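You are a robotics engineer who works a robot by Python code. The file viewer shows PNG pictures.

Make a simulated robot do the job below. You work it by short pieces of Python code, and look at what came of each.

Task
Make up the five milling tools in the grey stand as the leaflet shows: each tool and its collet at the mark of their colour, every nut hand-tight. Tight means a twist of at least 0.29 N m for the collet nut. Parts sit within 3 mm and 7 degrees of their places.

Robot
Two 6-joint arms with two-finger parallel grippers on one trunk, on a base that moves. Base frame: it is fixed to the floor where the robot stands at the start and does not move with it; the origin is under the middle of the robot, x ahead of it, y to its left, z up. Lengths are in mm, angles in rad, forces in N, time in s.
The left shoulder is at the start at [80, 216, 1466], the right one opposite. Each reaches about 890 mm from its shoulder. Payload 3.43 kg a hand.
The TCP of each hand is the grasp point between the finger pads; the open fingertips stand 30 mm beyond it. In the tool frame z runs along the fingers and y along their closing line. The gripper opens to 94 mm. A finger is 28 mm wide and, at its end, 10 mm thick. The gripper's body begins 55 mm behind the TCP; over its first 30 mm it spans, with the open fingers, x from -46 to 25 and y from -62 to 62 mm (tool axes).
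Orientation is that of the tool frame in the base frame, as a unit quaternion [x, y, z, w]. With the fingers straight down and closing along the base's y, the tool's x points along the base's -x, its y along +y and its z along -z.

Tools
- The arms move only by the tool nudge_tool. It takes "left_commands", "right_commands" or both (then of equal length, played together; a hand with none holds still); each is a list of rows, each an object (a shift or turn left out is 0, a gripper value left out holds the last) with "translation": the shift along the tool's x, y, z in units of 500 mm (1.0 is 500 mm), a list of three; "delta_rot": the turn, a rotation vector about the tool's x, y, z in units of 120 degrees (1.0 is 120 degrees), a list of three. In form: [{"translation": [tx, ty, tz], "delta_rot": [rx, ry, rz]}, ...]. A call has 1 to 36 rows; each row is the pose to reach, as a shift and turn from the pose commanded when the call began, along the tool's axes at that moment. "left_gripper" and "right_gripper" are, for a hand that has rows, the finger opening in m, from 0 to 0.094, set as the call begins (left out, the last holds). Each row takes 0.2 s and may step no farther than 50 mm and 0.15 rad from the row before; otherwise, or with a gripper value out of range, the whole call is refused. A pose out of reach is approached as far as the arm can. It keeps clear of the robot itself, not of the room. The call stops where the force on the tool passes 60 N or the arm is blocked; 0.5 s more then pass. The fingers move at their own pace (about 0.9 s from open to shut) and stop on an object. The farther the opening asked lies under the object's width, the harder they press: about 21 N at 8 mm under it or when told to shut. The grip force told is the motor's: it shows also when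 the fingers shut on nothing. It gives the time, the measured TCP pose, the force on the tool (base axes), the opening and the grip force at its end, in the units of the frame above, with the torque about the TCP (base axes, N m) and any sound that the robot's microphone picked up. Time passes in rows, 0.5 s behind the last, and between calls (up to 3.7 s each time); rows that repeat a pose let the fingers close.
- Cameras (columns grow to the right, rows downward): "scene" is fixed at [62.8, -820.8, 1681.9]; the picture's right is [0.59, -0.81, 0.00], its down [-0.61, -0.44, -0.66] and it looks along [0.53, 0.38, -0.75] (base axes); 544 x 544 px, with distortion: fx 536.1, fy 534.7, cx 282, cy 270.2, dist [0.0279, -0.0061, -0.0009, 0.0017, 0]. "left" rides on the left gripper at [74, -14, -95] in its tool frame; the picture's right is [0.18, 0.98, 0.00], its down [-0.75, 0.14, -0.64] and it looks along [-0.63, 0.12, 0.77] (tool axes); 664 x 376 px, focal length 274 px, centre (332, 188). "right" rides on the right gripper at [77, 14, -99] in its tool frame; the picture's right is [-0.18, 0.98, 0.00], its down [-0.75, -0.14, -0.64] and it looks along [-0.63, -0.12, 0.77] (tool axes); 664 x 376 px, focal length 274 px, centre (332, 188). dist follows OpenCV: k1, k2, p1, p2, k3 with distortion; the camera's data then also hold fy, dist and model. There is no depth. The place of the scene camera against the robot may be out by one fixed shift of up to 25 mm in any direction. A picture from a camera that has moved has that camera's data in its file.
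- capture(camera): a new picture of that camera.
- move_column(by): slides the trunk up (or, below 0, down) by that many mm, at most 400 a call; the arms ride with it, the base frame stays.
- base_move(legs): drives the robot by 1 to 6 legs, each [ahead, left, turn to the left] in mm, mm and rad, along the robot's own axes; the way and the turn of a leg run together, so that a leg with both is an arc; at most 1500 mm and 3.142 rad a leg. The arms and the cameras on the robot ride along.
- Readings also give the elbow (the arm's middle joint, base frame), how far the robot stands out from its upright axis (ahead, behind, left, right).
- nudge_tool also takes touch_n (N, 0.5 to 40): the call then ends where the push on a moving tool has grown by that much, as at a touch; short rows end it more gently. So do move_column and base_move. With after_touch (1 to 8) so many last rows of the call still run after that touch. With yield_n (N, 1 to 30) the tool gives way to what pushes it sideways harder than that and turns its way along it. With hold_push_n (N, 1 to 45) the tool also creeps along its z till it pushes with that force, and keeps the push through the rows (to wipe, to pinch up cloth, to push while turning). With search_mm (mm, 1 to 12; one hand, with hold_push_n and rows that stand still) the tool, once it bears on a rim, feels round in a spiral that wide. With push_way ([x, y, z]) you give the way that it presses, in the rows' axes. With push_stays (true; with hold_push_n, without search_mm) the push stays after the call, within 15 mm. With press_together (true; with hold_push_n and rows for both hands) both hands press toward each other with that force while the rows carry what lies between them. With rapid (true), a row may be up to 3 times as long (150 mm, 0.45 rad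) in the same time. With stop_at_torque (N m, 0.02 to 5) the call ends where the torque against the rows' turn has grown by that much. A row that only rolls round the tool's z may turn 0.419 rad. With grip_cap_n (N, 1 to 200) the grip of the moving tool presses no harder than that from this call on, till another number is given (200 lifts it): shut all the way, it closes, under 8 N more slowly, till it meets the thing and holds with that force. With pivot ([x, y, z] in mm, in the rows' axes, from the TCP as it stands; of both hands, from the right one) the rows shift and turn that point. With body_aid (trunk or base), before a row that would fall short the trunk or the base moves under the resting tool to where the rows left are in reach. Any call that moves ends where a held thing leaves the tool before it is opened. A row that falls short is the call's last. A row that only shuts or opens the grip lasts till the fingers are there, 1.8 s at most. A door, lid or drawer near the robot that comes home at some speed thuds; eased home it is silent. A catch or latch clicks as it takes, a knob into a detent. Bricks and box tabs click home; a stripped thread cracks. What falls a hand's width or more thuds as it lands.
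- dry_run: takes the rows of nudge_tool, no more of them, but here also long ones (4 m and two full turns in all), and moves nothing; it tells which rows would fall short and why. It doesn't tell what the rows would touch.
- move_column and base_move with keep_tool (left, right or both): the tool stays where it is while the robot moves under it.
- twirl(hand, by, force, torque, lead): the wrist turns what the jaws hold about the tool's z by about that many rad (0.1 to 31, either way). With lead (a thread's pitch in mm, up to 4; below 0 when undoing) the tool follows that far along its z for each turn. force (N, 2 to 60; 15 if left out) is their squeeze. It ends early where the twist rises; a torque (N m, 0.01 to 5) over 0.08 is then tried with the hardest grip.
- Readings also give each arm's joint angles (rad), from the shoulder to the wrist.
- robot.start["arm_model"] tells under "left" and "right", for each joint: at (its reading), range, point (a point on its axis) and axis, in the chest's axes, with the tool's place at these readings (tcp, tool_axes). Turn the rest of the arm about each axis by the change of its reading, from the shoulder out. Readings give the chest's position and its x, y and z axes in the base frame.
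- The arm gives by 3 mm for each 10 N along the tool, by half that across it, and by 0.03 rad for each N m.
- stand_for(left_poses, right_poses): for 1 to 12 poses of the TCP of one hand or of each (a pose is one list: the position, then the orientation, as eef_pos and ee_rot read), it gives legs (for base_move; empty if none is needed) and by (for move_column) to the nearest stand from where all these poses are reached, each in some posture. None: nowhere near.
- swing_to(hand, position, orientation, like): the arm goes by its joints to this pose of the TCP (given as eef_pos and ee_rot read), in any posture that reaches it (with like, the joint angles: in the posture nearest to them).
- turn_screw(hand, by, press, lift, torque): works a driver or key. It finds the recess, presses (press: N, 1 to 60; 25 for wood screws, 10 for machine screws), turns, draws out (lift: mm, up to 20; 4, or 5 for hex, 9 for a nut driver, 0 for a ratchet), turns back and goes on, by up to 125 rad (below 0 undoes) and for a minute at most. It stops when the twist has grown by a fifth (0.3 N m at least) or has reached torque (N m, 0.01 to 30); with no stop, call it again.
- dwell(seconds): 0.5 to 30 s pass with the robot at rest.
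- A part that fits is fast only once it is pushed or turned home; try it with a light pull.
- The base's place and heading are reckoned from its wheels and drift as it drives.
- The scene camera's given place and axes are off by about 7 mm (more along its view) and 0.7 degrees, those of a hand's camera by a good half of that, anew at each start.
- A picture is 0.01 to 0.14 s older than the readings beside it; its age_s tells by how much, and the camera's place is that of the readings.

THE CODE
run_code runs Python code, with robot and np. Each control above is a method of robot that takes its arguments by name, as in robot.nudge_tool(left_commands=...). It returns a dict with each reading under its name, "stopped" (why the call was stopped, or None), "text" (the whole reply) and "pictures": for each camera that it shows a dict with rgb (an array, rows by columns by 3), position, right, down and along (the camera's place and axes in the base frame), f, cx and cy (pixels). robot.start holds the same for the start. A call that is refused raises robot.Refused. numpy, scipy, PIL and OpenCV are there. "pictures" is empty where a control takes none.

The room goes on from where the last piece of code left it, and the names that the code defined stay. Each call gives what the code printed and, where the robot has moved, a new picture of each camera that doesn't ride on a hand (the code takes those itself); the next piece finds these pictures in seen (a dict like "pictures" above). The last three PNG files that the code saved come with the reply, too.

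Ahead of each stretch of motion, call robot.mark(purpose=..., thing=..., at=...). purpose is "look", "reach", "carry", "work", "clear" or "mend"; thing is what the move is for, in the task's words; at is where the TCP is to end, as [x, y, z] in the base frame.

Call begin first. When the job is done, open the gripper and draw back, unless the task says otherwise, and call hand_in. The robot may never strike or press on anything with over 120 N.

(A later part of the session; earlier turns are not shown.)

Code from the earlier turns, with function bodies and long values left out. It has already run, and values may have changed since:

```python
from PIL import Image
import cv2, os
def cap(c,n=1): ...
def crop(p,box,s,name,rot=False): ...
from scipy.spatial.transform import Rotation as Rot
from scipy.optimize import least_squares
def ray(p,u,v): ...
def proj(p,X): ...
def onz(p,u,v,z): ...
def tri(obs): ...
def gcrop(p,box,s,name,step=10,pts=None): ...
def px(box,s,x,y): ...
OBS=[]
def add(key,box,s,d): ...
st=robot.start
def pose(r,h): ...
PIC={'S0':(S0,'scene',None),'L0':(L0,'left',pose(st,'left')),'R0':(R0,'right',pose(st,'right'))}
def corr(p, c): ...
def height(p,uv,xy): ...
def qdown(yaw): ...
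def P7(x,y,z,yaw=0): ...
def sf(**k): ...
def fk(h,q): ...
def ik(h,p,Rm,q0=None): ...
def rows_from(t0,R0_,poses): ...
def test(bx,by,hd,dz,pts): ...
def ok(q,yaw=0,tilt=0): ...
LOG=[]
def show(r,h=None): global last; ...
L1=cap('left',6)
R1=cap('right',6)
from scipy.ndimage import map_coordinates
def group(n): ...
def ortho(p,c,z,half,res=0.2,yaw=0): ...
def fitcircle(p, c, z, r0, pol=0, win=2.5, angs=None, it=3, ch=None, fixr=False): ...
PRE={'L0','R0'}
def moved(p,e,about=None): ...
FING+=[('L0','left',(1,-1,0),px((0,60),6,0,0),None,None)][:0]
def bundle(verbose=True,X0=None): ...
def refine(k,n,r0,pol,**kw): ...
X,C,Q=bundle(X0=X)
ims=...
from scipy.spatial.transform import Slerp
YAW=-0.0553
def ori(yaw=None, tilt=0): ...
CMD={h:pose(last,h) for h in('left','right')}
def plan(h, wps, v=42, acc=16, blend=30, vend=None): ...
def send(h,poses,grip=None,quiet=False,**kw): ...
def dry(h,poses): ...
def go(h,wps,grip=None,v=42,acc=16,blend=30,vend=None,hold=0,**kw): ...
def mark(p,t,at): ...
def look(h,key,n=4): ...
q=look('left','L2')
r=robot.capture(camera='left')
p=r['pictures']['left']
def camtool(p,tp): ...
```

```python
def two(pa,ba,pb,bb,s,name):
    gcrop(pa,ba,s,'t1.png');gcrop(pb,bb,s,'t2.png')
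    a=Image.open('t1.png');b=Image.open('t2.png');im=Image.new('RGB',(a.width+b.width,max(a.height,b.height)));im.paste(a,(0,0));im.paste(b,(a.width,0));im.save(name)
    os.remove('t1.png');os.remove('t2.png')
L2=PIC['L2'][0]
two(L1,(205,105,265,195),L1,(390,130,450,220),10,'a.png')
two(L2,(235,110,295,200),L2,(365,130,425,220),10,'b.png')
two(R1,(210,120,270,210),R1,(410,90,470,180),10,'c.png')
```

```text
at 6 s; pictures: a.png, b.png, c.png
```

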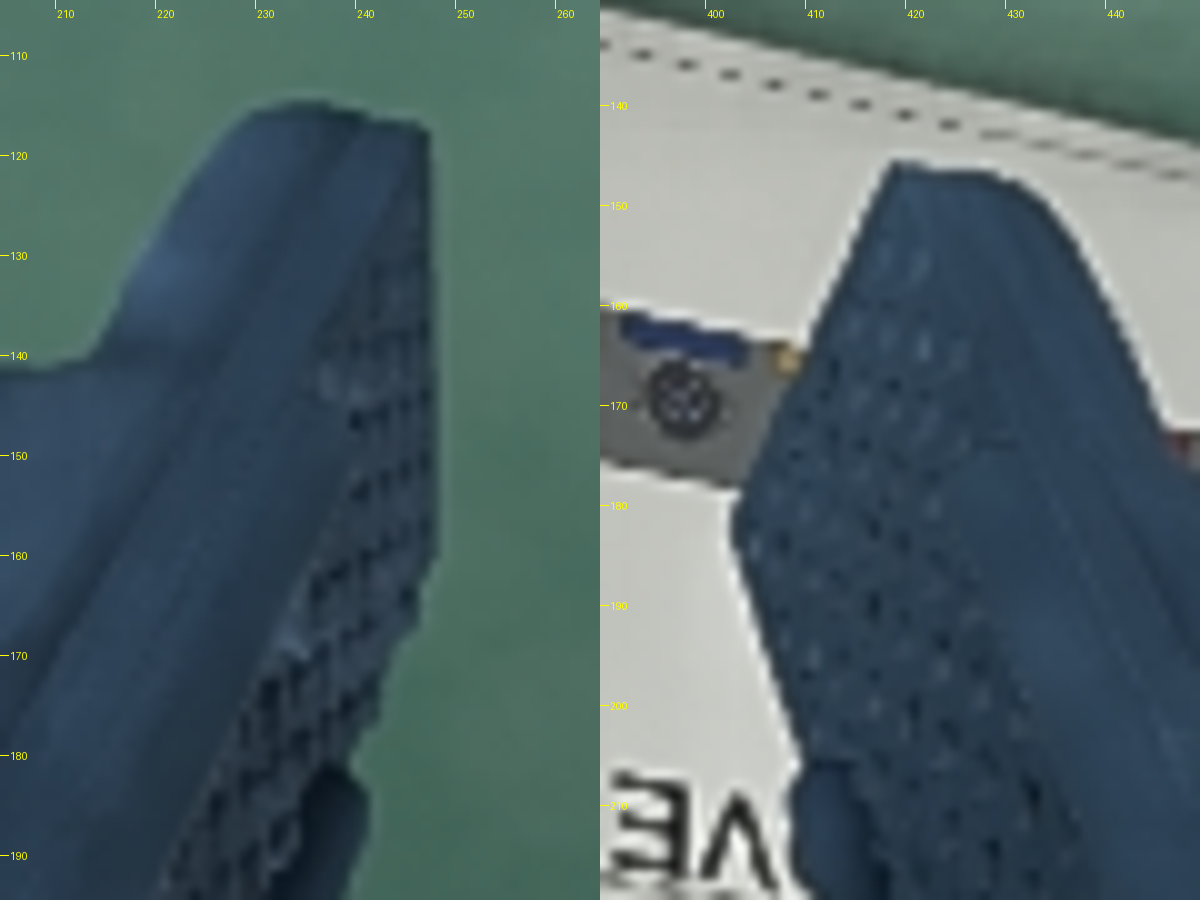

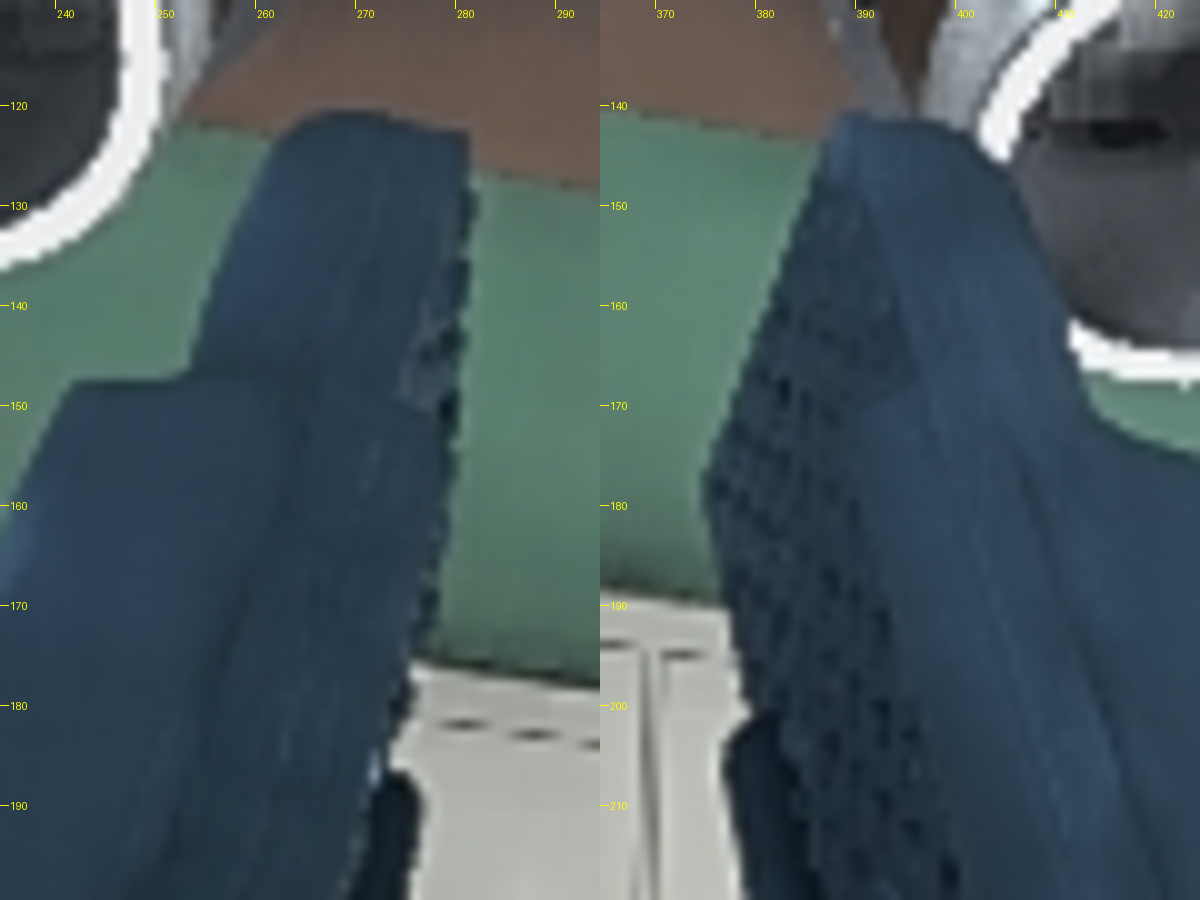

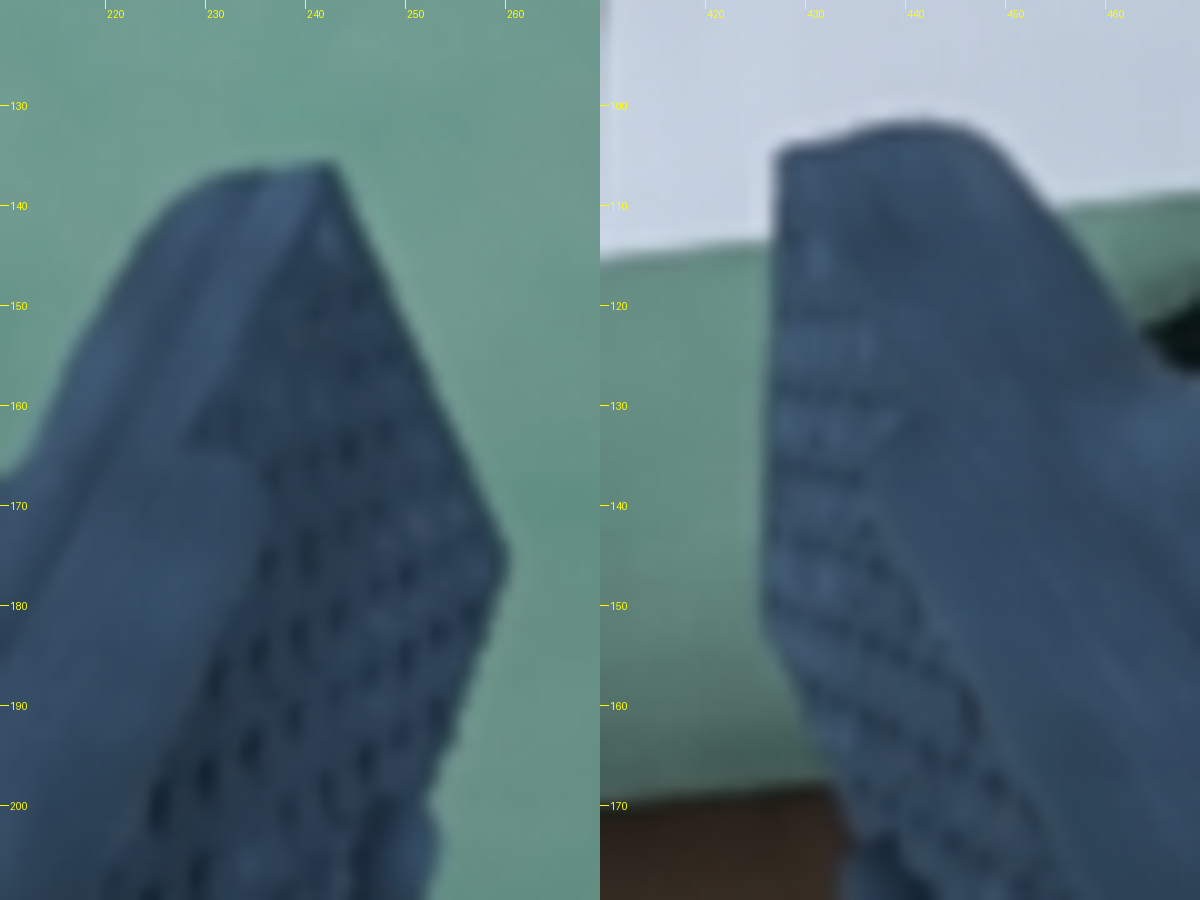

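```python
MNT={}
for h,ks,pos in [('left',['L0','L1','L2'],[74,-14,-95]),('right',['R0','R1'],[77,14,-99])]:
    M=np.mean([camtool(PIC[k][0],PIC[k][2])[1] for k in ks],0).T;U,_,Vt=np.linalg.svd(M);MNT[h]=(np.array(pos,float),U@Vt);print(h,(U@Vt).T.round(4).tolist())
def implied(p,h):
    A=np.stack([p['right'],p['down'],p['along']],1);U,_,Vt=np.linalg.svd(A);R=Rot.from_matrix(U@Vt@MNT[h][1].T)
    return p['position']-R.apply(MNT[h][0]),R
FING=[f for f in FING if f[0]=='S0']
def addf(k,h,gap,box,off,l):
    t,R=implied(PIC[k][0],h)
    for (sx,sy),(x,y) in l:
        FING.append((k,h,(sx,sy,0),px(box,10,x-off,y),(t+R.apply([0,sy*(gap/2-47),0]),R),False))
addf('L1','left',94,(205,105),0,[((1,-1),(430,125)),((-1,-1),(440,555))]);addf('L1','left',94,(390,130),600,[((1,1),(892,160)),((-1,1),(729,520))])
addf('L2','left',58,(235,110),0,[((1,-1),(472,133))]);addf('L2','left',58,(365,130),600,[((1,1),(835,112)),((-1,1),(699,480))])
addf('R1','right',94,(210,120),0,[((1,-1),(335,159)),((-1,-1),(512,555))]);addf('R1','right',94,(410,90),600,[((1,1),(774,147)),((-1,1),(759,625))])
Q['L2']=corr(L2,C['left'])
for n in ['H1','H2','H3','H4','H5']: refine('L2',n,16,1)
for n in ['cG','cY','cW']: refine('L2',n,dict(cG=5.5,cY=4.5,cW=7.3)[n],1)
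add('L2',(0,0),2,dict(bNLt=(1092,200),bNRt=(158,11)))
X,C,Q=bundle(X0=X)
def relpos(h,p,W):
    t,R=implied(p,h);return W-t
q=corr(L2,C['left']);c,r_,e,m=fitcircle(q,X['H3'],X['H3'][2],16,1);print('H3 rel',relpos('left',L2,c),implied(L2,'left')[0],np.degrees((implied(L2,'left')[1]*ori().inv()).as_rotvec()))
print('outer',fitcircle(q,X['H3'],X['H3'][2],19.5,-1,angs=range(-80,81,5)))
for n in X:
    if n[0] in 'Hcn' or n in('s1','s2','s3','s4','s5'): print(n,X[n])
```

```text
left [[0.1843, 0.9829, -0.0007], [-0.7544, 0.141, -0.6411], [-0.63, 0.1186, 0.7675]]
right [[-0.184, 0.9829, -0.0002], [-0.754, -0.1413, -0.6415], [-0.6306, -0.1179, 0.7671]]
L2 H1 [-1.06  0.44  0.  ] 15.88 0.16 71
L2 H2 [-1.12  0.97  0.  ] 15.88 0.12 61
L2 H3 [-1.24  1.23  0.  ] 16.1 0.08 71
L2 H4 [-1.26  1.48  0.  ] 16.04 0.12 67
L2 H5 [-1.17  1.84  0.  ] 16.03 0.12 72
L2 cG [-0.37  0.59  0.  ] 6.22 0.14 69
L2 cY [-0.55  0.72  0.  ] 5.13 0.21 72
L2 cW [-1.55  1.59  0.  ] 8.04 0.12 72
scene [ 8.02 15.7   6.25] [-0.06  0.62  0.28]
left [  0.33  -1.66 -12.09] [ 0.15 -0.04  0.12]
right [-0.52  0.74  2.98] [-0.14 -0.43 -0.27]
fing [13.43 29.98 10.17] odo [-0.04 -0.23 -0.05] [-0.    0.01  0.22] {'H': 941.8, 'block': 889.6, 'c': 873.6, 'n': 861.1, 'stand': 908.4, 'table': 839.0, 'tblock': 867.4}
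L0 [-1.37  0.36 -0.11] [0.   0.04 0.03]
L1 [-0.1   1.18 -0.09] [ 0.05  0.   -0.04]
L2 [ 0.3  -0.18  0.21] [-0.02 -0.02  0.03]
R0 [ 0.11 -0.13 -0.12] [-0.03  0.02 -0.03]
R1 [-0.18 -0.5   0.19] [-0.   -0.02  0.  ]
res ('R0', 'H1') [-0.99  0.55]
H3 rel [  1.22  -0.91 -61.27] [ 698.69 -220.23 1003.01] [0.26 0.33 0.12]
outer (array([ 700.15, -221.12,  941.74]), np.float64(18.650313474005433), 0.08548914105437788, 33)
H1 [708.4  -81.86 941.73]
H2 [ 704.38 -151.49  941.75]
H3 [ 700.43 -221.33  941.74]
H4 [ 696.6  -291.1   941.77]
H5 [ 692.69 -360.98  941.76]
cB [ 616.26 -679.76  873.57]
cG [656.83   4.25 873.56]
cR [ 516.33 -763.7   873.58]
cW [ 822.34 -366.68  873.56]
cY [727.06  44.41 873.55]
nA [618.1  -64.   861.08]
nB [575.94  26.42 861.07]
nC [ 615.57 -568.3   861.07]
nD [ 771.81 -532.91  861.08]
nE [ 761.42 -659.44  861.05]
s1 [ 518.22 -254.82  908.43]
s2 [ 512.94 -342.84  908.43]
s3 [ 508.06 -430.22  908.43]
s4 [ 503.2  -518.02  908.44]
s5 [ 498.09 -605.62  908.43]
at 6 s; pictures: none, as the robot has not moved
```

```python
CMD['left']=(implied(L2,'left')[0]*0.6+CMD['left'][0]*0.4,CMD['left'][1])
tgt=CMD['left'][0]+np.array([1.22,-0.91,-59.3])
go('left',[(tgt+[0,0,35],None),(tgt,None)],v=25,acc=12)
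def grip(h,g,n=1,**kw): return send(h,[CMD[h]]*n,grip=g,**kw)
r=grip('left',26)
print(r['text'][-300:])
q=look('left','L3')
gcrop(q,(0,0,664,376),2,'a.png',50)
```

```text
t=7.5 stopped=None chest=[154.6, -329.9, 1497.6]
 left: [ 699.5 -222.3  944.4] rot(deg)[ 0.34  0.46 -3.09] F[0.0, 0.3, -0.4] T[-0.05, 0.0, -0.02] gap 57.9 grip 0.2
  left joints allow a turn about the tool's z of: [3.142, -2.793]
  meas-cmd [-0.17 -0.78  1.89] [0.36 0.45 0.08]
t=8.4 stopped=None chest=[154.6, -329.7, 1497.6]
 left: [ 699.3 -223.3  942.6] rot(deg)[ 0.23  0.46 -3.09] F[0.5, 0.3, -1.2] T[-0.1, 0.0, 0.02] gap 39.0 grip 20.8
  left joints allow a turn about the tool's z of: [3.142, -2.793]
  meas-cmd [-0.37 -1.78  0.09] [0.24 0.45 0.08]
 turn about the tool's z of: [3.142, -2.793]
trunk travel left (down, up): [-829.0, 11.0]
robot x, y, heading: [155.0, -330.6, -0.005]
stands out: [592.0, 380.0, 360.0, 450.0]
chest position: [154.6, -329.7, 1497.6]
chest axes: [[1.0, 0.0005, -0.0002], [-0.0005, 1.0, -0.0001], [0.0002, 0.0001, 1.0]]
at 8 s; pictures: scene, a.png
```

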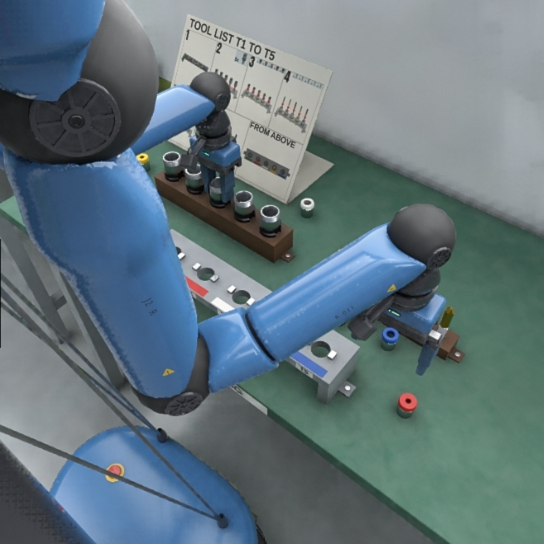

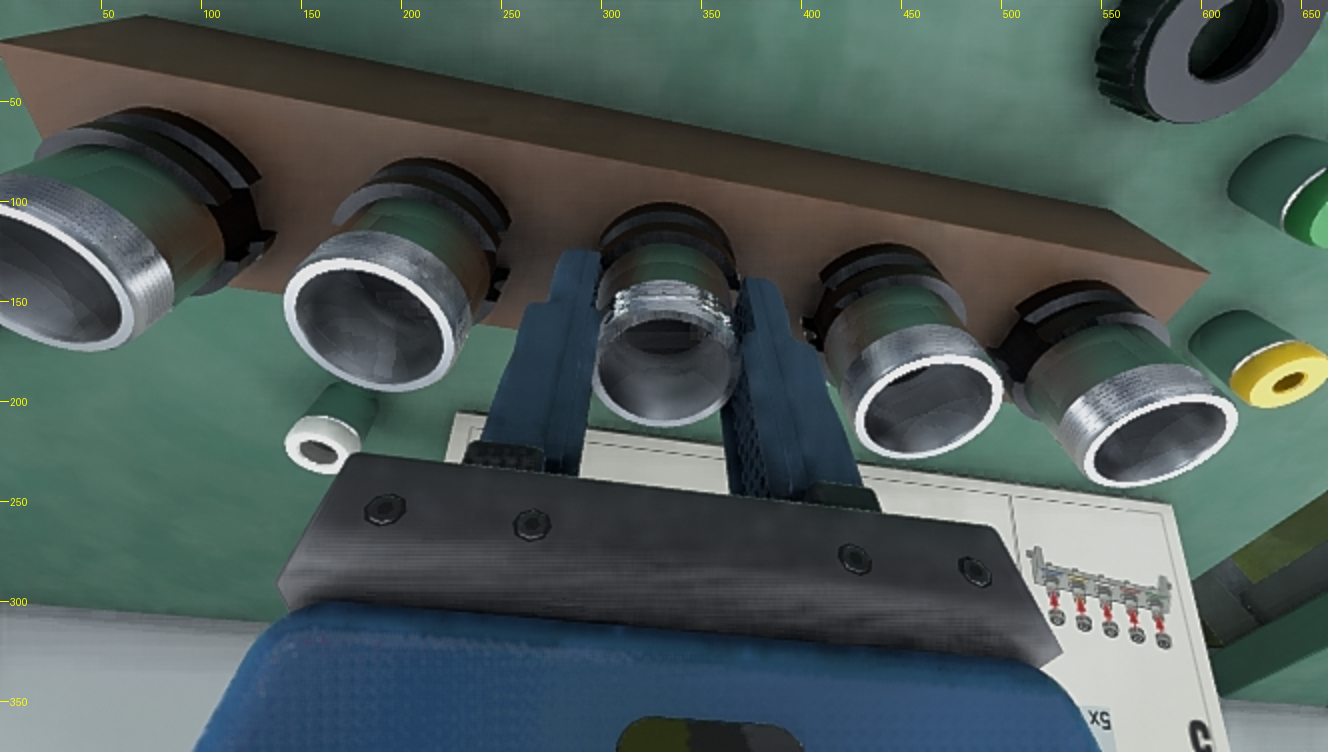

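```python
L3=PIC['L3'][0];Q['L3']=q
for n in ['H1','H2','H4']: refine('L3',n,16,1)
print('implied',implied(L3,'left')[0])
p0=CMD['left'][0].copy()
mark('carry','tool holder for T3',[*X['s3'][:2],962])
go('left',[([p0[0],p0[1],1028],None),([p0[0]-70,p0[1]-25,1028],None),([*X['s3'][:2],1026],None)],blend=28,hold=1)
q=look('left','L4');L4=PIC['L4'][0]
gcrop(q,(0,0,664,376),2,'a.png',50,pts=proj(q,np.array([X[n] for n in ['s1','s2','s3','s4','s5']])))
gcrop(q,(230,20,430,230),5.5,'b.png',10,pts=proj(q,np.array([X[n] for n in ['s1','s2','s3','s4','s5']])))
```

```text
L3 H1 [ 1.69 -1.46  0.  ] 16.04 0.07 65
L3 H2 [ 1.81 -1.53  0.  ] 16.08 0.08 72
L3 H4 [ 1.67 -1.46  0.  ] 16.17 0.08 69
implied [ 700.54 -223.62  943.37]
t=11.2 stopped=None chest=[155.0, -330.0, 1497.6]
 left: [ 508.3 -430.7 1024.7] rot(deg)[ 0.34  0.11 -3.09] F[0.4, 0.1, -4.7] T[0.02, -0.01, -0.04] gap 39.0 grip 21.1
  left joints allow a turn about the tool's z of: [3.665, -2.094]
  meas-cmd [ 0.24 -0.48 -1.3 ] [0.35 0.11 0.08]
at 11 s; pictures: scene, a.png, b.png
```

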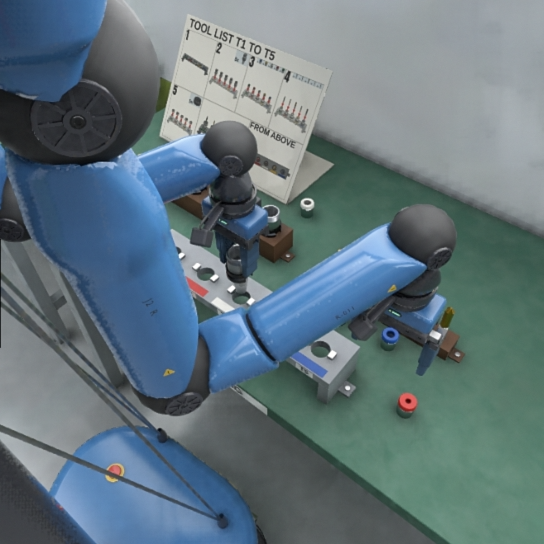

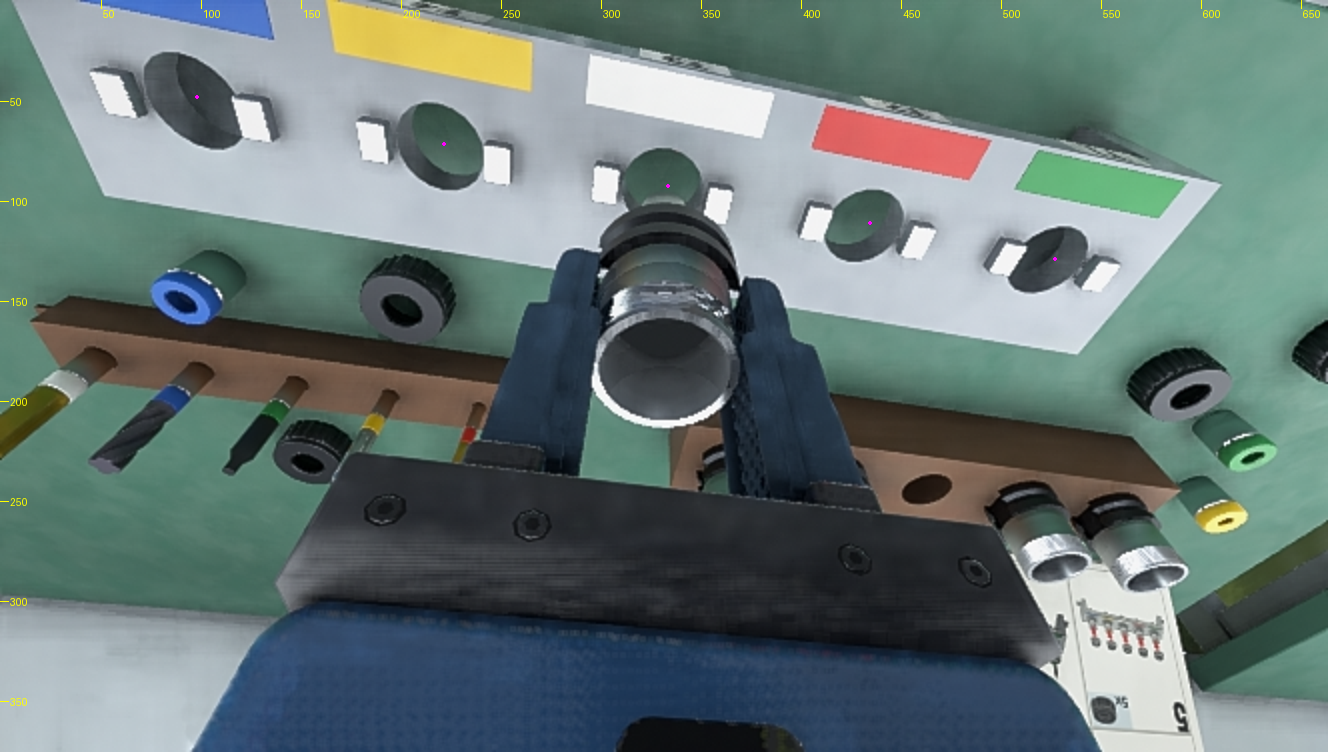

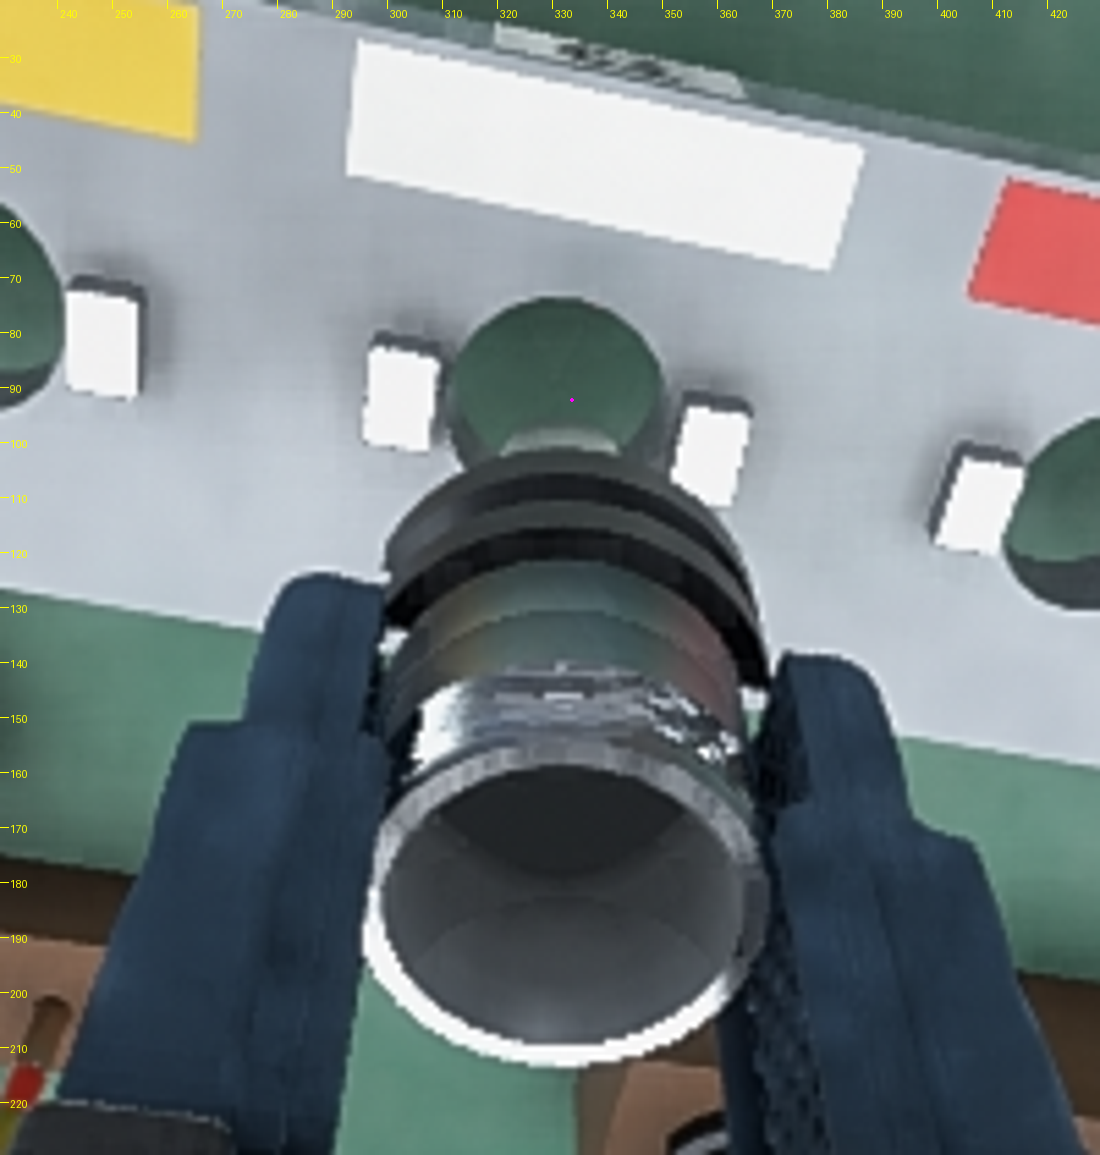

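```python
Q['L4']=q
for n in ['s1','s2','s4','s5']: refine('L4',n,16.2,1,win=3.5)
refine('L4','s3',16.2,1,win=3.5,angs=range(80,281,5),fixr=True)
add('L4',(230,20),5.5,dict(sWnr=(358,38),sWfr=(346,174),sWnl=(864,146),sWfl=(830,271),sRnr=(1007,176),sRfr=(967,298),sYnl=(199,7),sYfl=(195,143)))
add('L4',(0,0),2,dict(sFL=(1077,354),sFR=(103,196),cB=(181,300),nC=(402,310),nA=(1185,395),cG=(1252,456),cY=(1226,521),nE=(307,461),bNLt=(1181,491)))
X,C,Q=bundle(X0=X)
for n in X:
    if n[0] in 'Hcn' or n in('s1','s2','s3','s4','s5'): print(n,X[n])
q=corr(L4,C['left']);t,R=implied(L4,'left');print('tcp',t)
t3,R3=implied(L3,'left');q3=corr(L3,C['left'])
hz=np.mean([fitcircle(q3,X[n],X[n][2],16,1)[0] for n in ['H2','H4']],0);print('between',hz-t3)
print('held L3',fitcircle(q3,t3,X['H3'][2],16,1,angs=range(-120,121,5))[0]-t3)
ch=fitcircle(q,t,t[2]+(X['H3'][2]-t3[2]),16,1,angs=range(-170,171,5));print('held',ch[0]-t,ch[1:])
hs=[fitcircle(q,X[n],X[n][2],16.2,1,win=3.5)[0] for n in ['s1','s2','s4','s5']];print(np.array(hs));print('hole rel',np.mean(hs,0)-t)
```

```text
L4 s1 [ 1.48 -3.13  0.  ] 16.34 0.11 56
L4 s2 [ 2.   -2.18  0.  ] 16.35 0.1 66
L4 s4 [ 2.02 -1.61  0.  ] 16.43 0.08 66
L4 s5 [ 2.31 -1.46  0.  ] 16.4 0.1 61
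L4 s3 [ 1.76 -2.03  0.  ] 16.2 0.06 28
scene [ 9.65 15.75  6.87] [-0.05  0.59  0.32]
left [  0.36  -2.08 -12.6 ] [-0.   -0.05  0.18]
right [-0.45  0.72  3.24] [-0.16 -0.45 -0.24]
fing [13.45 29.98 10.21] odo [ 0.71 -1.13 -0.04] [-0.    0.01  0.24] {'H': 942.0, 'block': 889.7, 'c': 873.6, 'n': 860.9, 'stand': 908.3, 'table': 839.1, 'tblock': 867.5}
L0 [-1.43  0.16 -0.13] [-0.01  0.08  0.05]
L1 [ 0.11  0.33 -0.24] [ 0.02 -0.01 -0.07]
L2 [ 1.11 -1.14  0.16] [-0.04 -0.02  0.04]
L3 [-0.65  0.44 -0.09] [0.   0.02 0.02]
L4 [-1.    0.91  0.2 ] [ 0.07 -0.01 -0.03]
R0 [-0.03  0.05 -0.09] [-0.03  0.01 -0.02]
R1 [ 0.38 -1.09  0.2 ] [-0.   -0.03  0.  ]
res ('R0', 'H1') [-0.89  0.68]
res ('L4', 'nA') [2.71 0.1 ]
res ('L4', 'nE') [0.16 0.99]
H1 [709.2  -82.76 942.  ]
H2 [ 705.13 -152.53  942.03]
H3 [ 701.04 -222.32  942.01]
H4 [ 697.12 -292.07  942.03]
H5 [ 693.15 -361.92  942.03]
cB [ 616.51 -680.5   873.63]
cG [657.72   3.53 873.61]
cR [ 517.03 -764.25  873.64]
cW [ 823.17 -367.8   873.67]
cY [728.18  43.92 873.62]
nA [619.19 -64.8  860.88]
nB [576.86  25.81 860.86]
nC [ 616.43 -568.98  860.86]
nD [ 772.38 -534.    860.88]
nE [ 761.58 -660.67  860.83]
s1 [ 519.4  -255.81  908.28]
s2 [ 514.35 -343.47  908.28]
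s3 [ 509.06 -431.03  908.28]
s4 [ 504.17 -518.62  908.29]
s5 [ 499.11 -606.14  908.26]
tcp [ 510.57 -431.73 1025.48]
between [ 1.4   0.84 -1.34]
held L3 [ 1.23  0.28 -1.35]
held [ 1.24  0.24 -1.35] (np.float64(16.218632314804932), 0.0774882991575474, 59)
[[ 520.07 -257.37  908.28]
 [ 515.19 -344.73  908.28]
 [ 505.22 -519.73  908.29]
 [ 500.3  -607.26  908.26]]
hole rel [  -0.37   -0.54 -117.2 ]
at 11 s; pictures: none, as the robot has not moved
```

```python
def lower(h,dxy,depth,touch=8,step=5,first=10,**kw):
    p0,R=CMD[h];n=int(np.ceil(depth/step));ps=[]
    for i in range(1,n+1):
        d=depth*i/n;f=min(1,d/first);ps.append((p0+[dxy[0]*f,dxy[1]*f,-d],R))
    return send(h,ps,touch_n=touch,**kw)
r=lower('left',(-1.6,-0.8),68,touch=10)
q=look('left','L5');print(implied(PIC['L5'][0],'left')[0])
gcrop(q,(180,60,480,260),4,'a.png')
s=cap('scene',3);gcrop(s,(190,220,300,330),8,'b.png')
```

```text
t=14.8 stopped=stopped in row 14 (left hand): the force on the tool changed by as much as was asked; the commanded pose now lies on the row's line, as far along as the tool got chest=[155.0, -330.1, 1497.5]
 left: [ 507.5 -433.3  961.4] rot(deg)[ 0.34  0.11 -3.09] F[0.5, -0.4, -4.2] T[-0.03, -0.01, -0.01] gap 39.0 grip 20.4
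  left joints allow a turn about the tool's z of: [3.665, -2.094] | stopped in row 14 (left hand): the force on the tool changed by as much as was asked; the commanded pose now lies on the row's line, as far along as the tool got
  meas-cmd [ 1.04 -2.28  3.4 ] [0.35 0.11 0.08]
[ 507.52 -432.82  960.87]
at 15 s; pictures: scene, a.png, b.png
```

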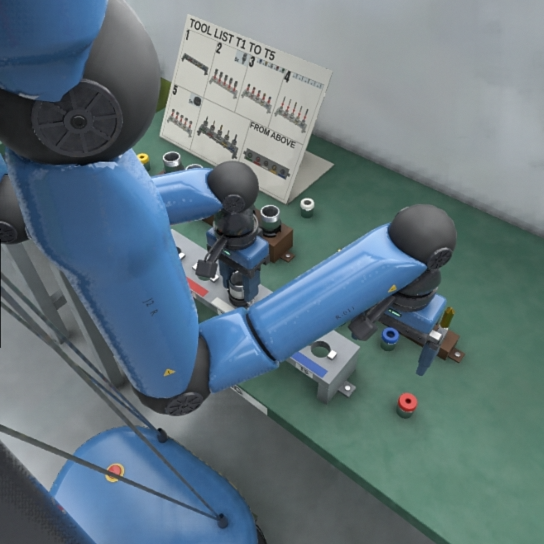

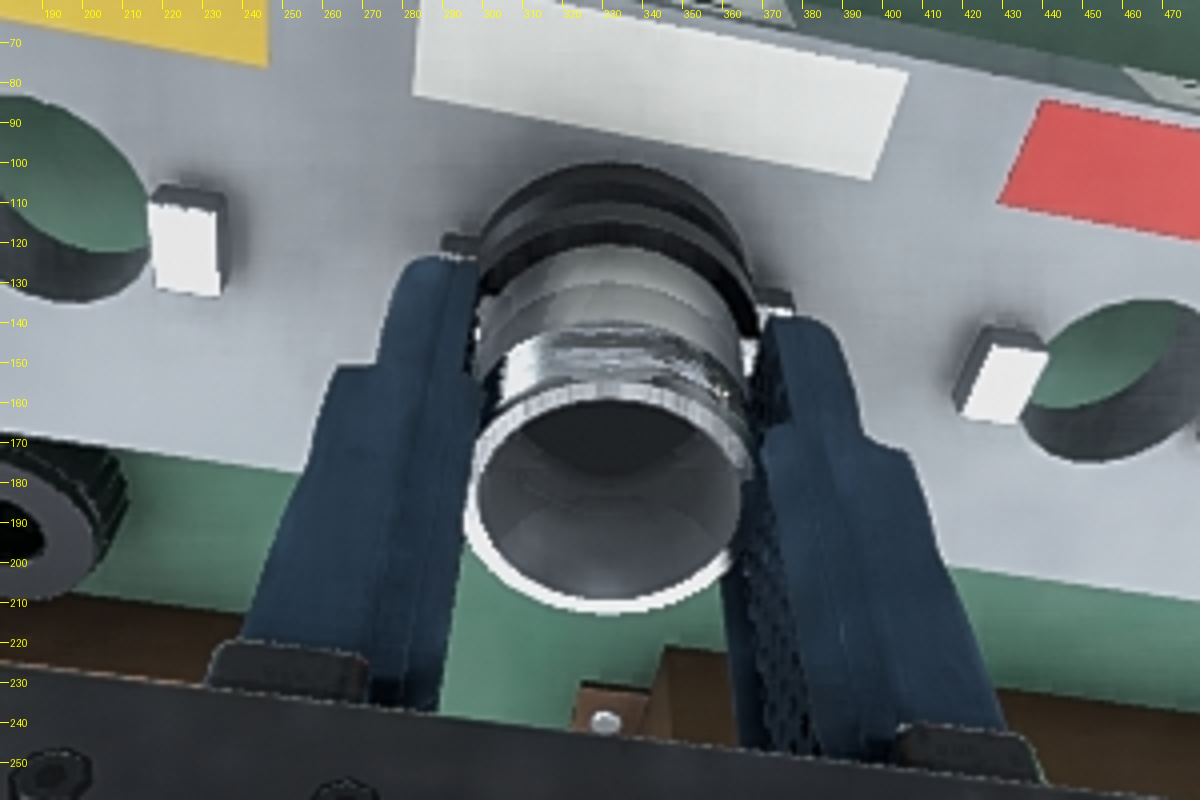

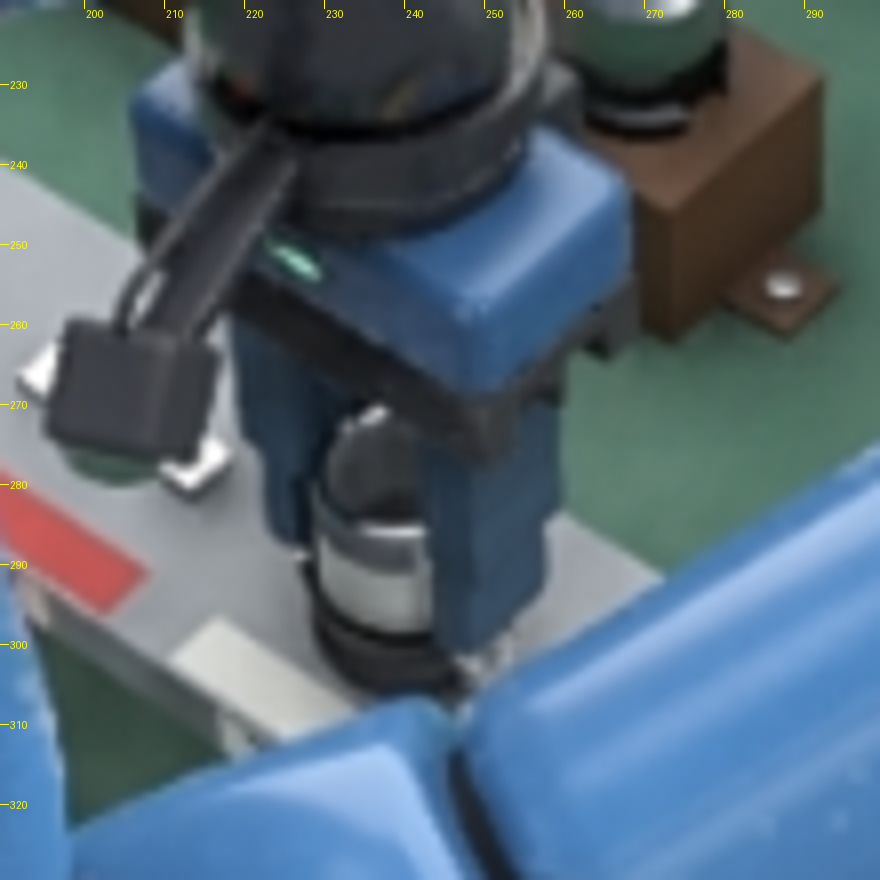

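```python
def send(h,poses,grip=None,**kw):
    t0,R0_=CMD[h];a={h+'_commands':rows_from(t0,R0_,poses)}
    if grip is not None:a[h+'_gripper']=grip/1000
    r=robot.nudge_tool(**a,**kw);m=pose(r,h)
    soft=any(k in kw for k in('hold_push_n','yield_n','search_mm'))
    if soft: CMD[h]=(m[0],poses[-1][1] if 'yield_n' not in kw else m[1])
    elif r['stopped'] is None: CMD[h]=(np.array(poses[-1][0]),poses[-1][1])
    else:
        pp=[(t0,R0_)]+list(poses);best=None
        for (a0,r0),(a1,r1) in zip(pp[:-1],pp[1:]):
            d=a1-a0;u=np.clip((m[0]-a0)@d/max(d@d,1e-9),0,1);x=a0+u*d;e=np.linalg.norm(x-m[0])
            if best is None or e<best[0]: best=(e,x,r0*Rot.from_rotvec(u*(r0.inv()*r1).as_rotvec()))
        CMD[h]=best[1:]
    d=m[0]-CMD[h][0];e=np.degrees((m[1]*CMD[h][1].inv()).as_rotvec())
    LOG.append(r);global last;last=r
    known=('t:','left_','right_','trunk travel','robot x','stands out','chest','left joints allow','right joints allow')
    ex=[l for l in r['text'].split('\n') if l and not l.startswith(known)]
    print(f"t={r['t']} {h} {m[0]} F{r[h+'_wrist_force']} T{r[h+'_ft_torque']} gap {r[h+'_finger_gap']} grip {r[h+'_grasp_force']} chestz {r['chest position'][2]} m-c {d} {e}",' | '.join(ex)[:400])
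    return r
def clear(h,g,up,thing,R=None,dxy=(0,0)):
    p0=CMD[h][0];e=p0+[dxy[0],dxy[1],up];mark('clear',thing,e)
    ps=[CMD[h]]+plan(h,[(e,R)],v=30,acc=12)
    return send(h,ps,grip=g)
CMD['left']=(np.array([507.2,-432.2,961.6]),Rot.from_rotvec(np.radians([.3,.2,.08]))*ori())
CMD['right']=implied(R1,'right')
print(CMD['right'][0],np.degrees((CMD['right'][1]*qdown(0).inv()).as_rotvec()))
clear('left',58,48,'tool holder at T3')
q=look('left','L6');gcrop(q,(180,20,480,220),4,'a.png')
print(fitcircle(q,X['s3'],960.6,16.1,1))
```

```text
[ 500.71 -712.68 1032.  ] [-0.2  -0.18 -0.02]
t=16.5 left [ 505.5 -432.7 1008.3] F[0.0, -0.3, -0.5] T[0.0, 0.01, 0.0] gap 57.8 grip 0.1 chestz 1497.6 m-c [-1.7 -0.5 -1.3] [-0.07 -0.09 -0.  ] 
(array([ 508.19, -432.64,  960.6 ]), np.float64(16.113862139155266), 0.1200061468887963, 68)
at 17 s; pictures: scene, a.png
```

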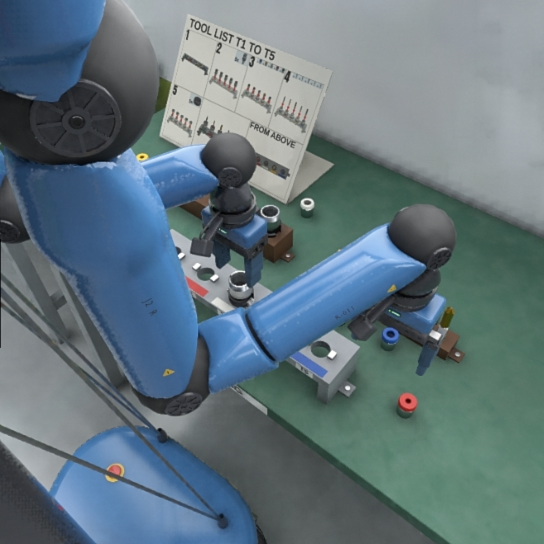

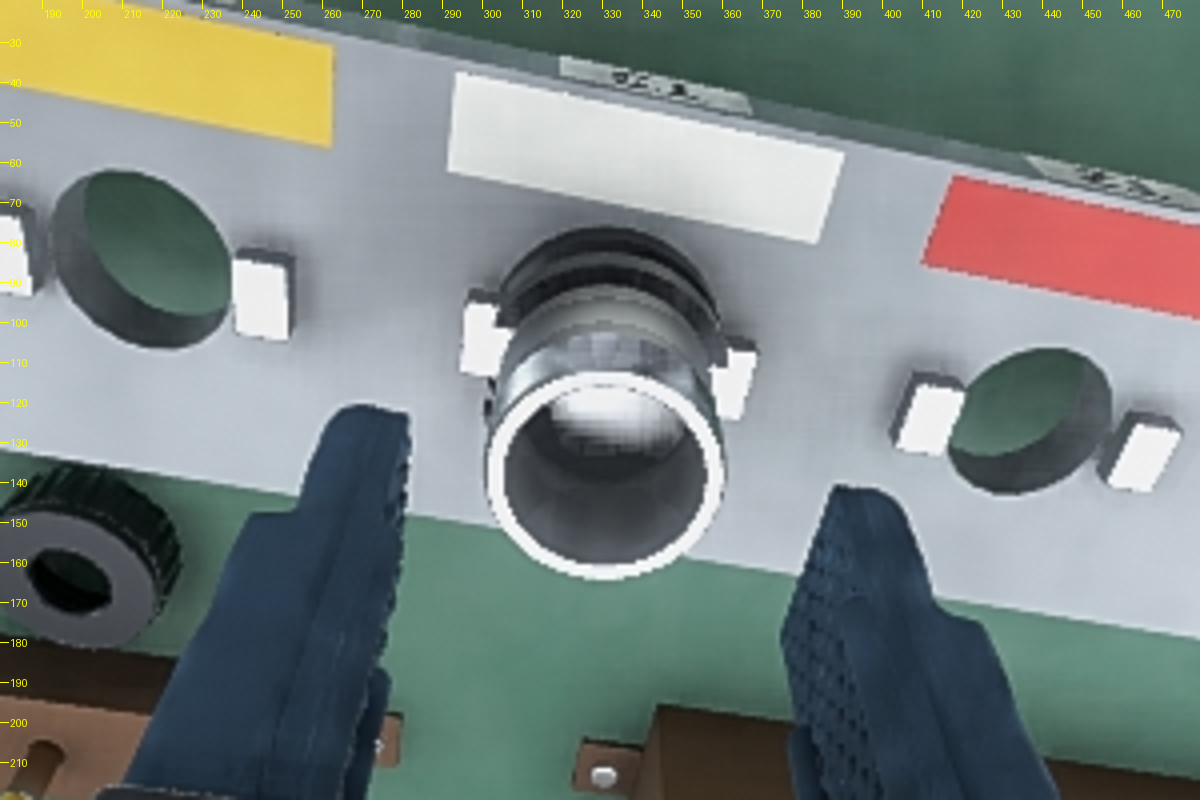

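```python
NP=[10]
def newlook(h,n=4):
    NP[0]+=1;k=h[0].upper()+str(NP[0]);q=look(h,k,n);Q[k]=q;t,R=implied(PIC[k][0],h);return k,q,t,R
def holder_pick(h,n,label):
    p=np.r_[X[n][:2],943.5];mark('reach','tool holder for '+label,p)
    go(h,[([p[0],p[1],1010],ori()),(p,None)],grip=58,blend=28,vend=11)
    r=grip(h,26);assert 37<r[h+'_finger_gap']<41
    k,q,t,R=newlook(h)
    c=fitcircle(q,t,X[n][2],16,1,angs=range(-120,121,5),win=3.5);print('held',c[0]-t,c[1:]);return c[0]-t
def holder_carry(h,s,label,held,free):
    p0=CMD[h][0].copy();mark('carry','tool holder for '+label,[*X[s][:2],962])
    go(h,[([p0[0],p0[1],1028],None),([p0[0]-70,p0[1]*.8+.2*X[s][1],1028],None),([X[s][0]-held[0],X[s][1]-held[1],1024],None)],blend=28,hold=1)
    k,q,t,R=newlook(h)
    ch=fitcircle(q,t+held,t[2]+held[2],16,1,angs=range(-170,171,5));print('held',ch[0]-t,ch[1:])
    c=fitcircle(q,X[s],X[s][2],16.3,1,win=3.5,angs=range(90,271,5),fixr=True);print('hole',c[0]-X[s],c[1:])
    for n in free: print(n,fitcircle(q,X[n],X[n][2],16.3,1,win=3.5)[0]-X[n])
    d=c[0]-ch[0];print('corr',d)
    gcrop(q,(180,20,480,220),4,'a.png',pts=proj(q,np.array([c[0],ch[0]])))
    return d
held=holder_pick('left','H2','T2')
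d=holder_carry('left','s2','T2',held,['s1'])
```

```text
t=19.5 left [ 704.4 -152.9  942.4] F[0.9, 0.7, 0.8] T[0.05, -0.03, -0.01] gap 57.8 grip 0.1 chestz 1497.6 m-c [-0.73 -0.37 -1.1 ] [0.35 0.22 0.08] 
t=20.3 left [ 703.1 -153.3  943.7] F[-0.5, -0.5, 0.4] T[0.04, -0.04, -0.03] gap 38.8 grip 20.7 chestz 1497.6 m-c [-2.03 -0.77  0.2 ] [-0.12 -0.11  0.19] 
held [ 0.4   0.21 -1.92] (np.float64(16.09809021746814), 0.08034074890395715, 35)
t=23.7 left [ 513.3 -345.5 1021.9] F[0.3, -0.3, -4.1] T[0.02, 0.04, 0.01] gap 38.8 grip 20.9 chestz 1497.6 m-c [-0.65 -1.82 -2.1 ] [-0.23  0.01  0.19] 
held [ 0.18  0.22 -1.92] (np.float64(16.098282256250002), 0.08340671072071615, 62)
hole [-1.42 -0.08  0.  ] (16.3, 0.0909478161019841, 30)
s1 [-1.43 -0.35  0.  ]
corr [   0.94    0.94 -111.88]
at 24 s; pictures: scene, a.png
```

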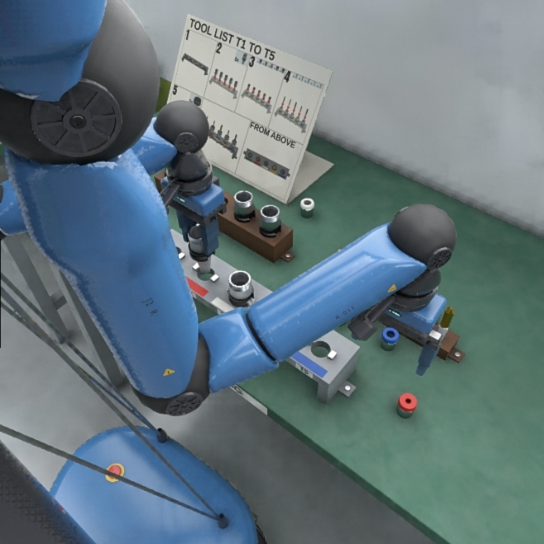

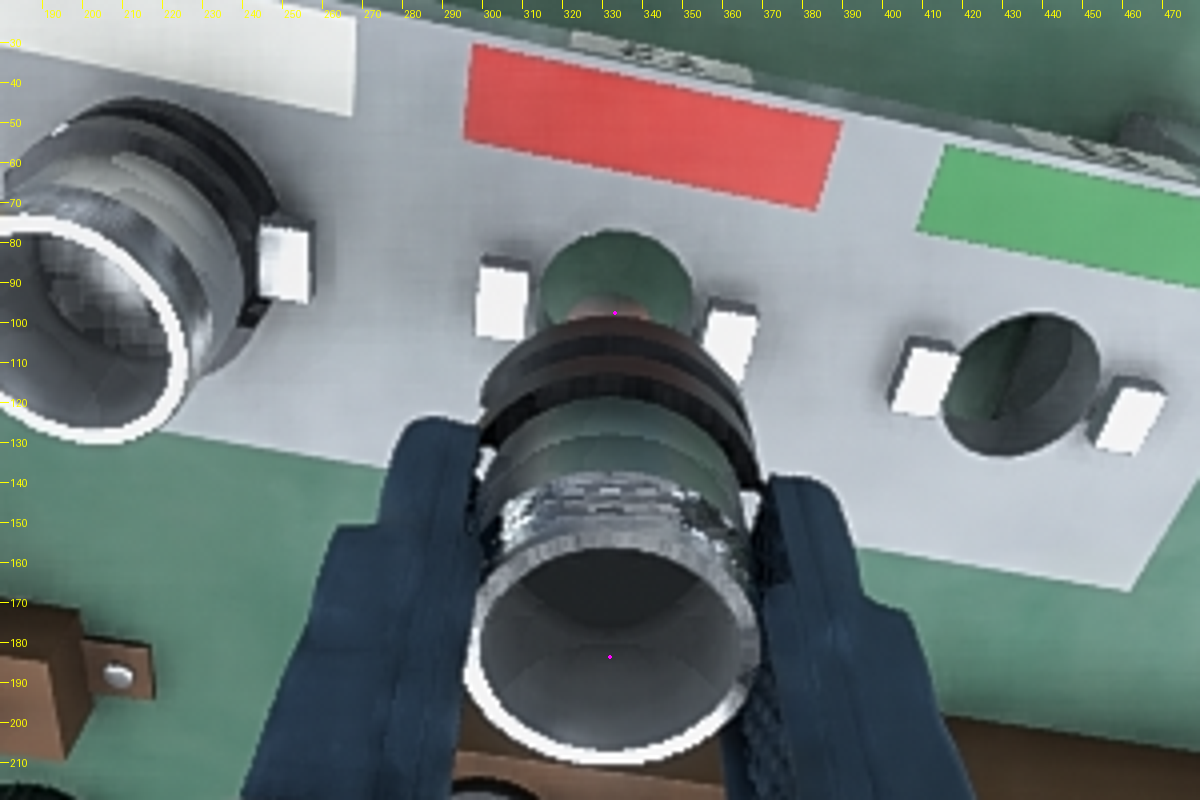

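```python
def holder_seat(h,d,label):
    r=lower(h,d[:2],-d[2]-52.3+5,touch=10)
    z=pose(r,h)[0][2];assert r['stopped'] and z<965,z
    clear(h,58,48,'tool holder at '+label)
holder_seat('left',d,'T2')
k,q,t,R=newlook('left');print(fitcircle(q,X['s2'],960.6,16.1,1));gcrop(q,(180,20,480,220),4,'b.png')
held=holder_pick('left','H1','T1')
d=holder_carry('left','s1','T1',held,[])
```

```text
t=26.8 left [ 514.6 -344.4  968.9] F[-0.2, -0.2, -5.5] T[0.02, 0.0, 0.01] gap 38.8 grip 20.9 chestz 1497.4 m-c [-0.29 -1.66  0.  ] [-0.23  0.01  0.19] stopped in row 13 (left hand): the force on the tool changed by as much as was asked; the commanded pose now lies on the row's line, as far along as the tool got
Traceback (most recent call last):
  File "code26", line 6, in <module>
    holder_seat('left',d,'T2')
    ~~~~~~~~~~~^^^^^^^^^^^^^^^
  File "code26", line 4, in holder_seat
    z=pose(r,h)[0][2];assert r['stopped'] and z<965,z
                             ^^^^^^^^^^^^^^^^^^^^^^
AssertionError: 968.9
at 27 s; pictures: scene
```

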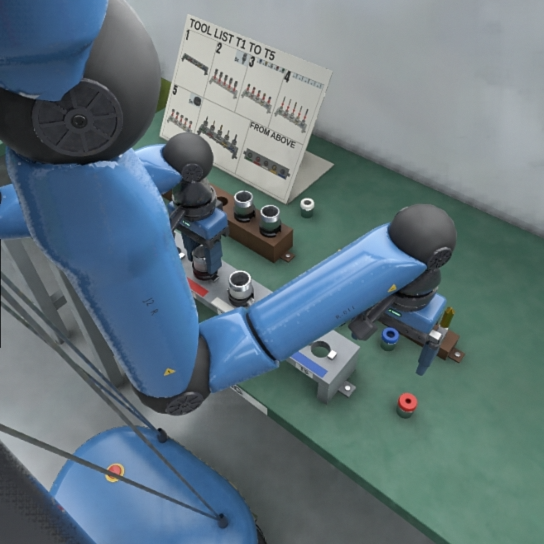

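```python
k,q,t,R=newlook('left',6);print(t,np.degrees((R*ori().inv()).as_rotvec()))
ch=fitcircle(q,t+held,t[2]+held[2],16,1,angs=range(-170,171,5));print('held',ch[0],ch[0]-t,ch[1:])
c1=fitcircle(q,X['s1'],X['s1'][2],16.3,1,win=3.5)[0];c3=fitcircle(q,X['s3'],960.6,16.1,1,win=3.5)[0];print(c1,c3,(c1+c3)/2)
gcrop(q,(270,80,400,220),8,'a.png')
s=cap('scene',4);gcrop(s,(170,230,260,310),10,'b.png')
q5=corr(PIC['L5'][0],C['left']);gcrop(q5,(270,80,400,220),8,'c.png')
```

```text
[ 515.23 -342.88  968.99] [-0.22 -0.18  0.15]
held [ 516.37 -342.77  967.07] [ 1.14  0.11 -1.92] (np.float64(15.82903017822567), 0.18461324804789037, 64)
[ 519.31 -255.01  908.28] [ 508.5  -430.71  960.6 ] [ 513.9  -342.86  934.44]
at 27 s; pictures: a.png, b.png, c.png
```

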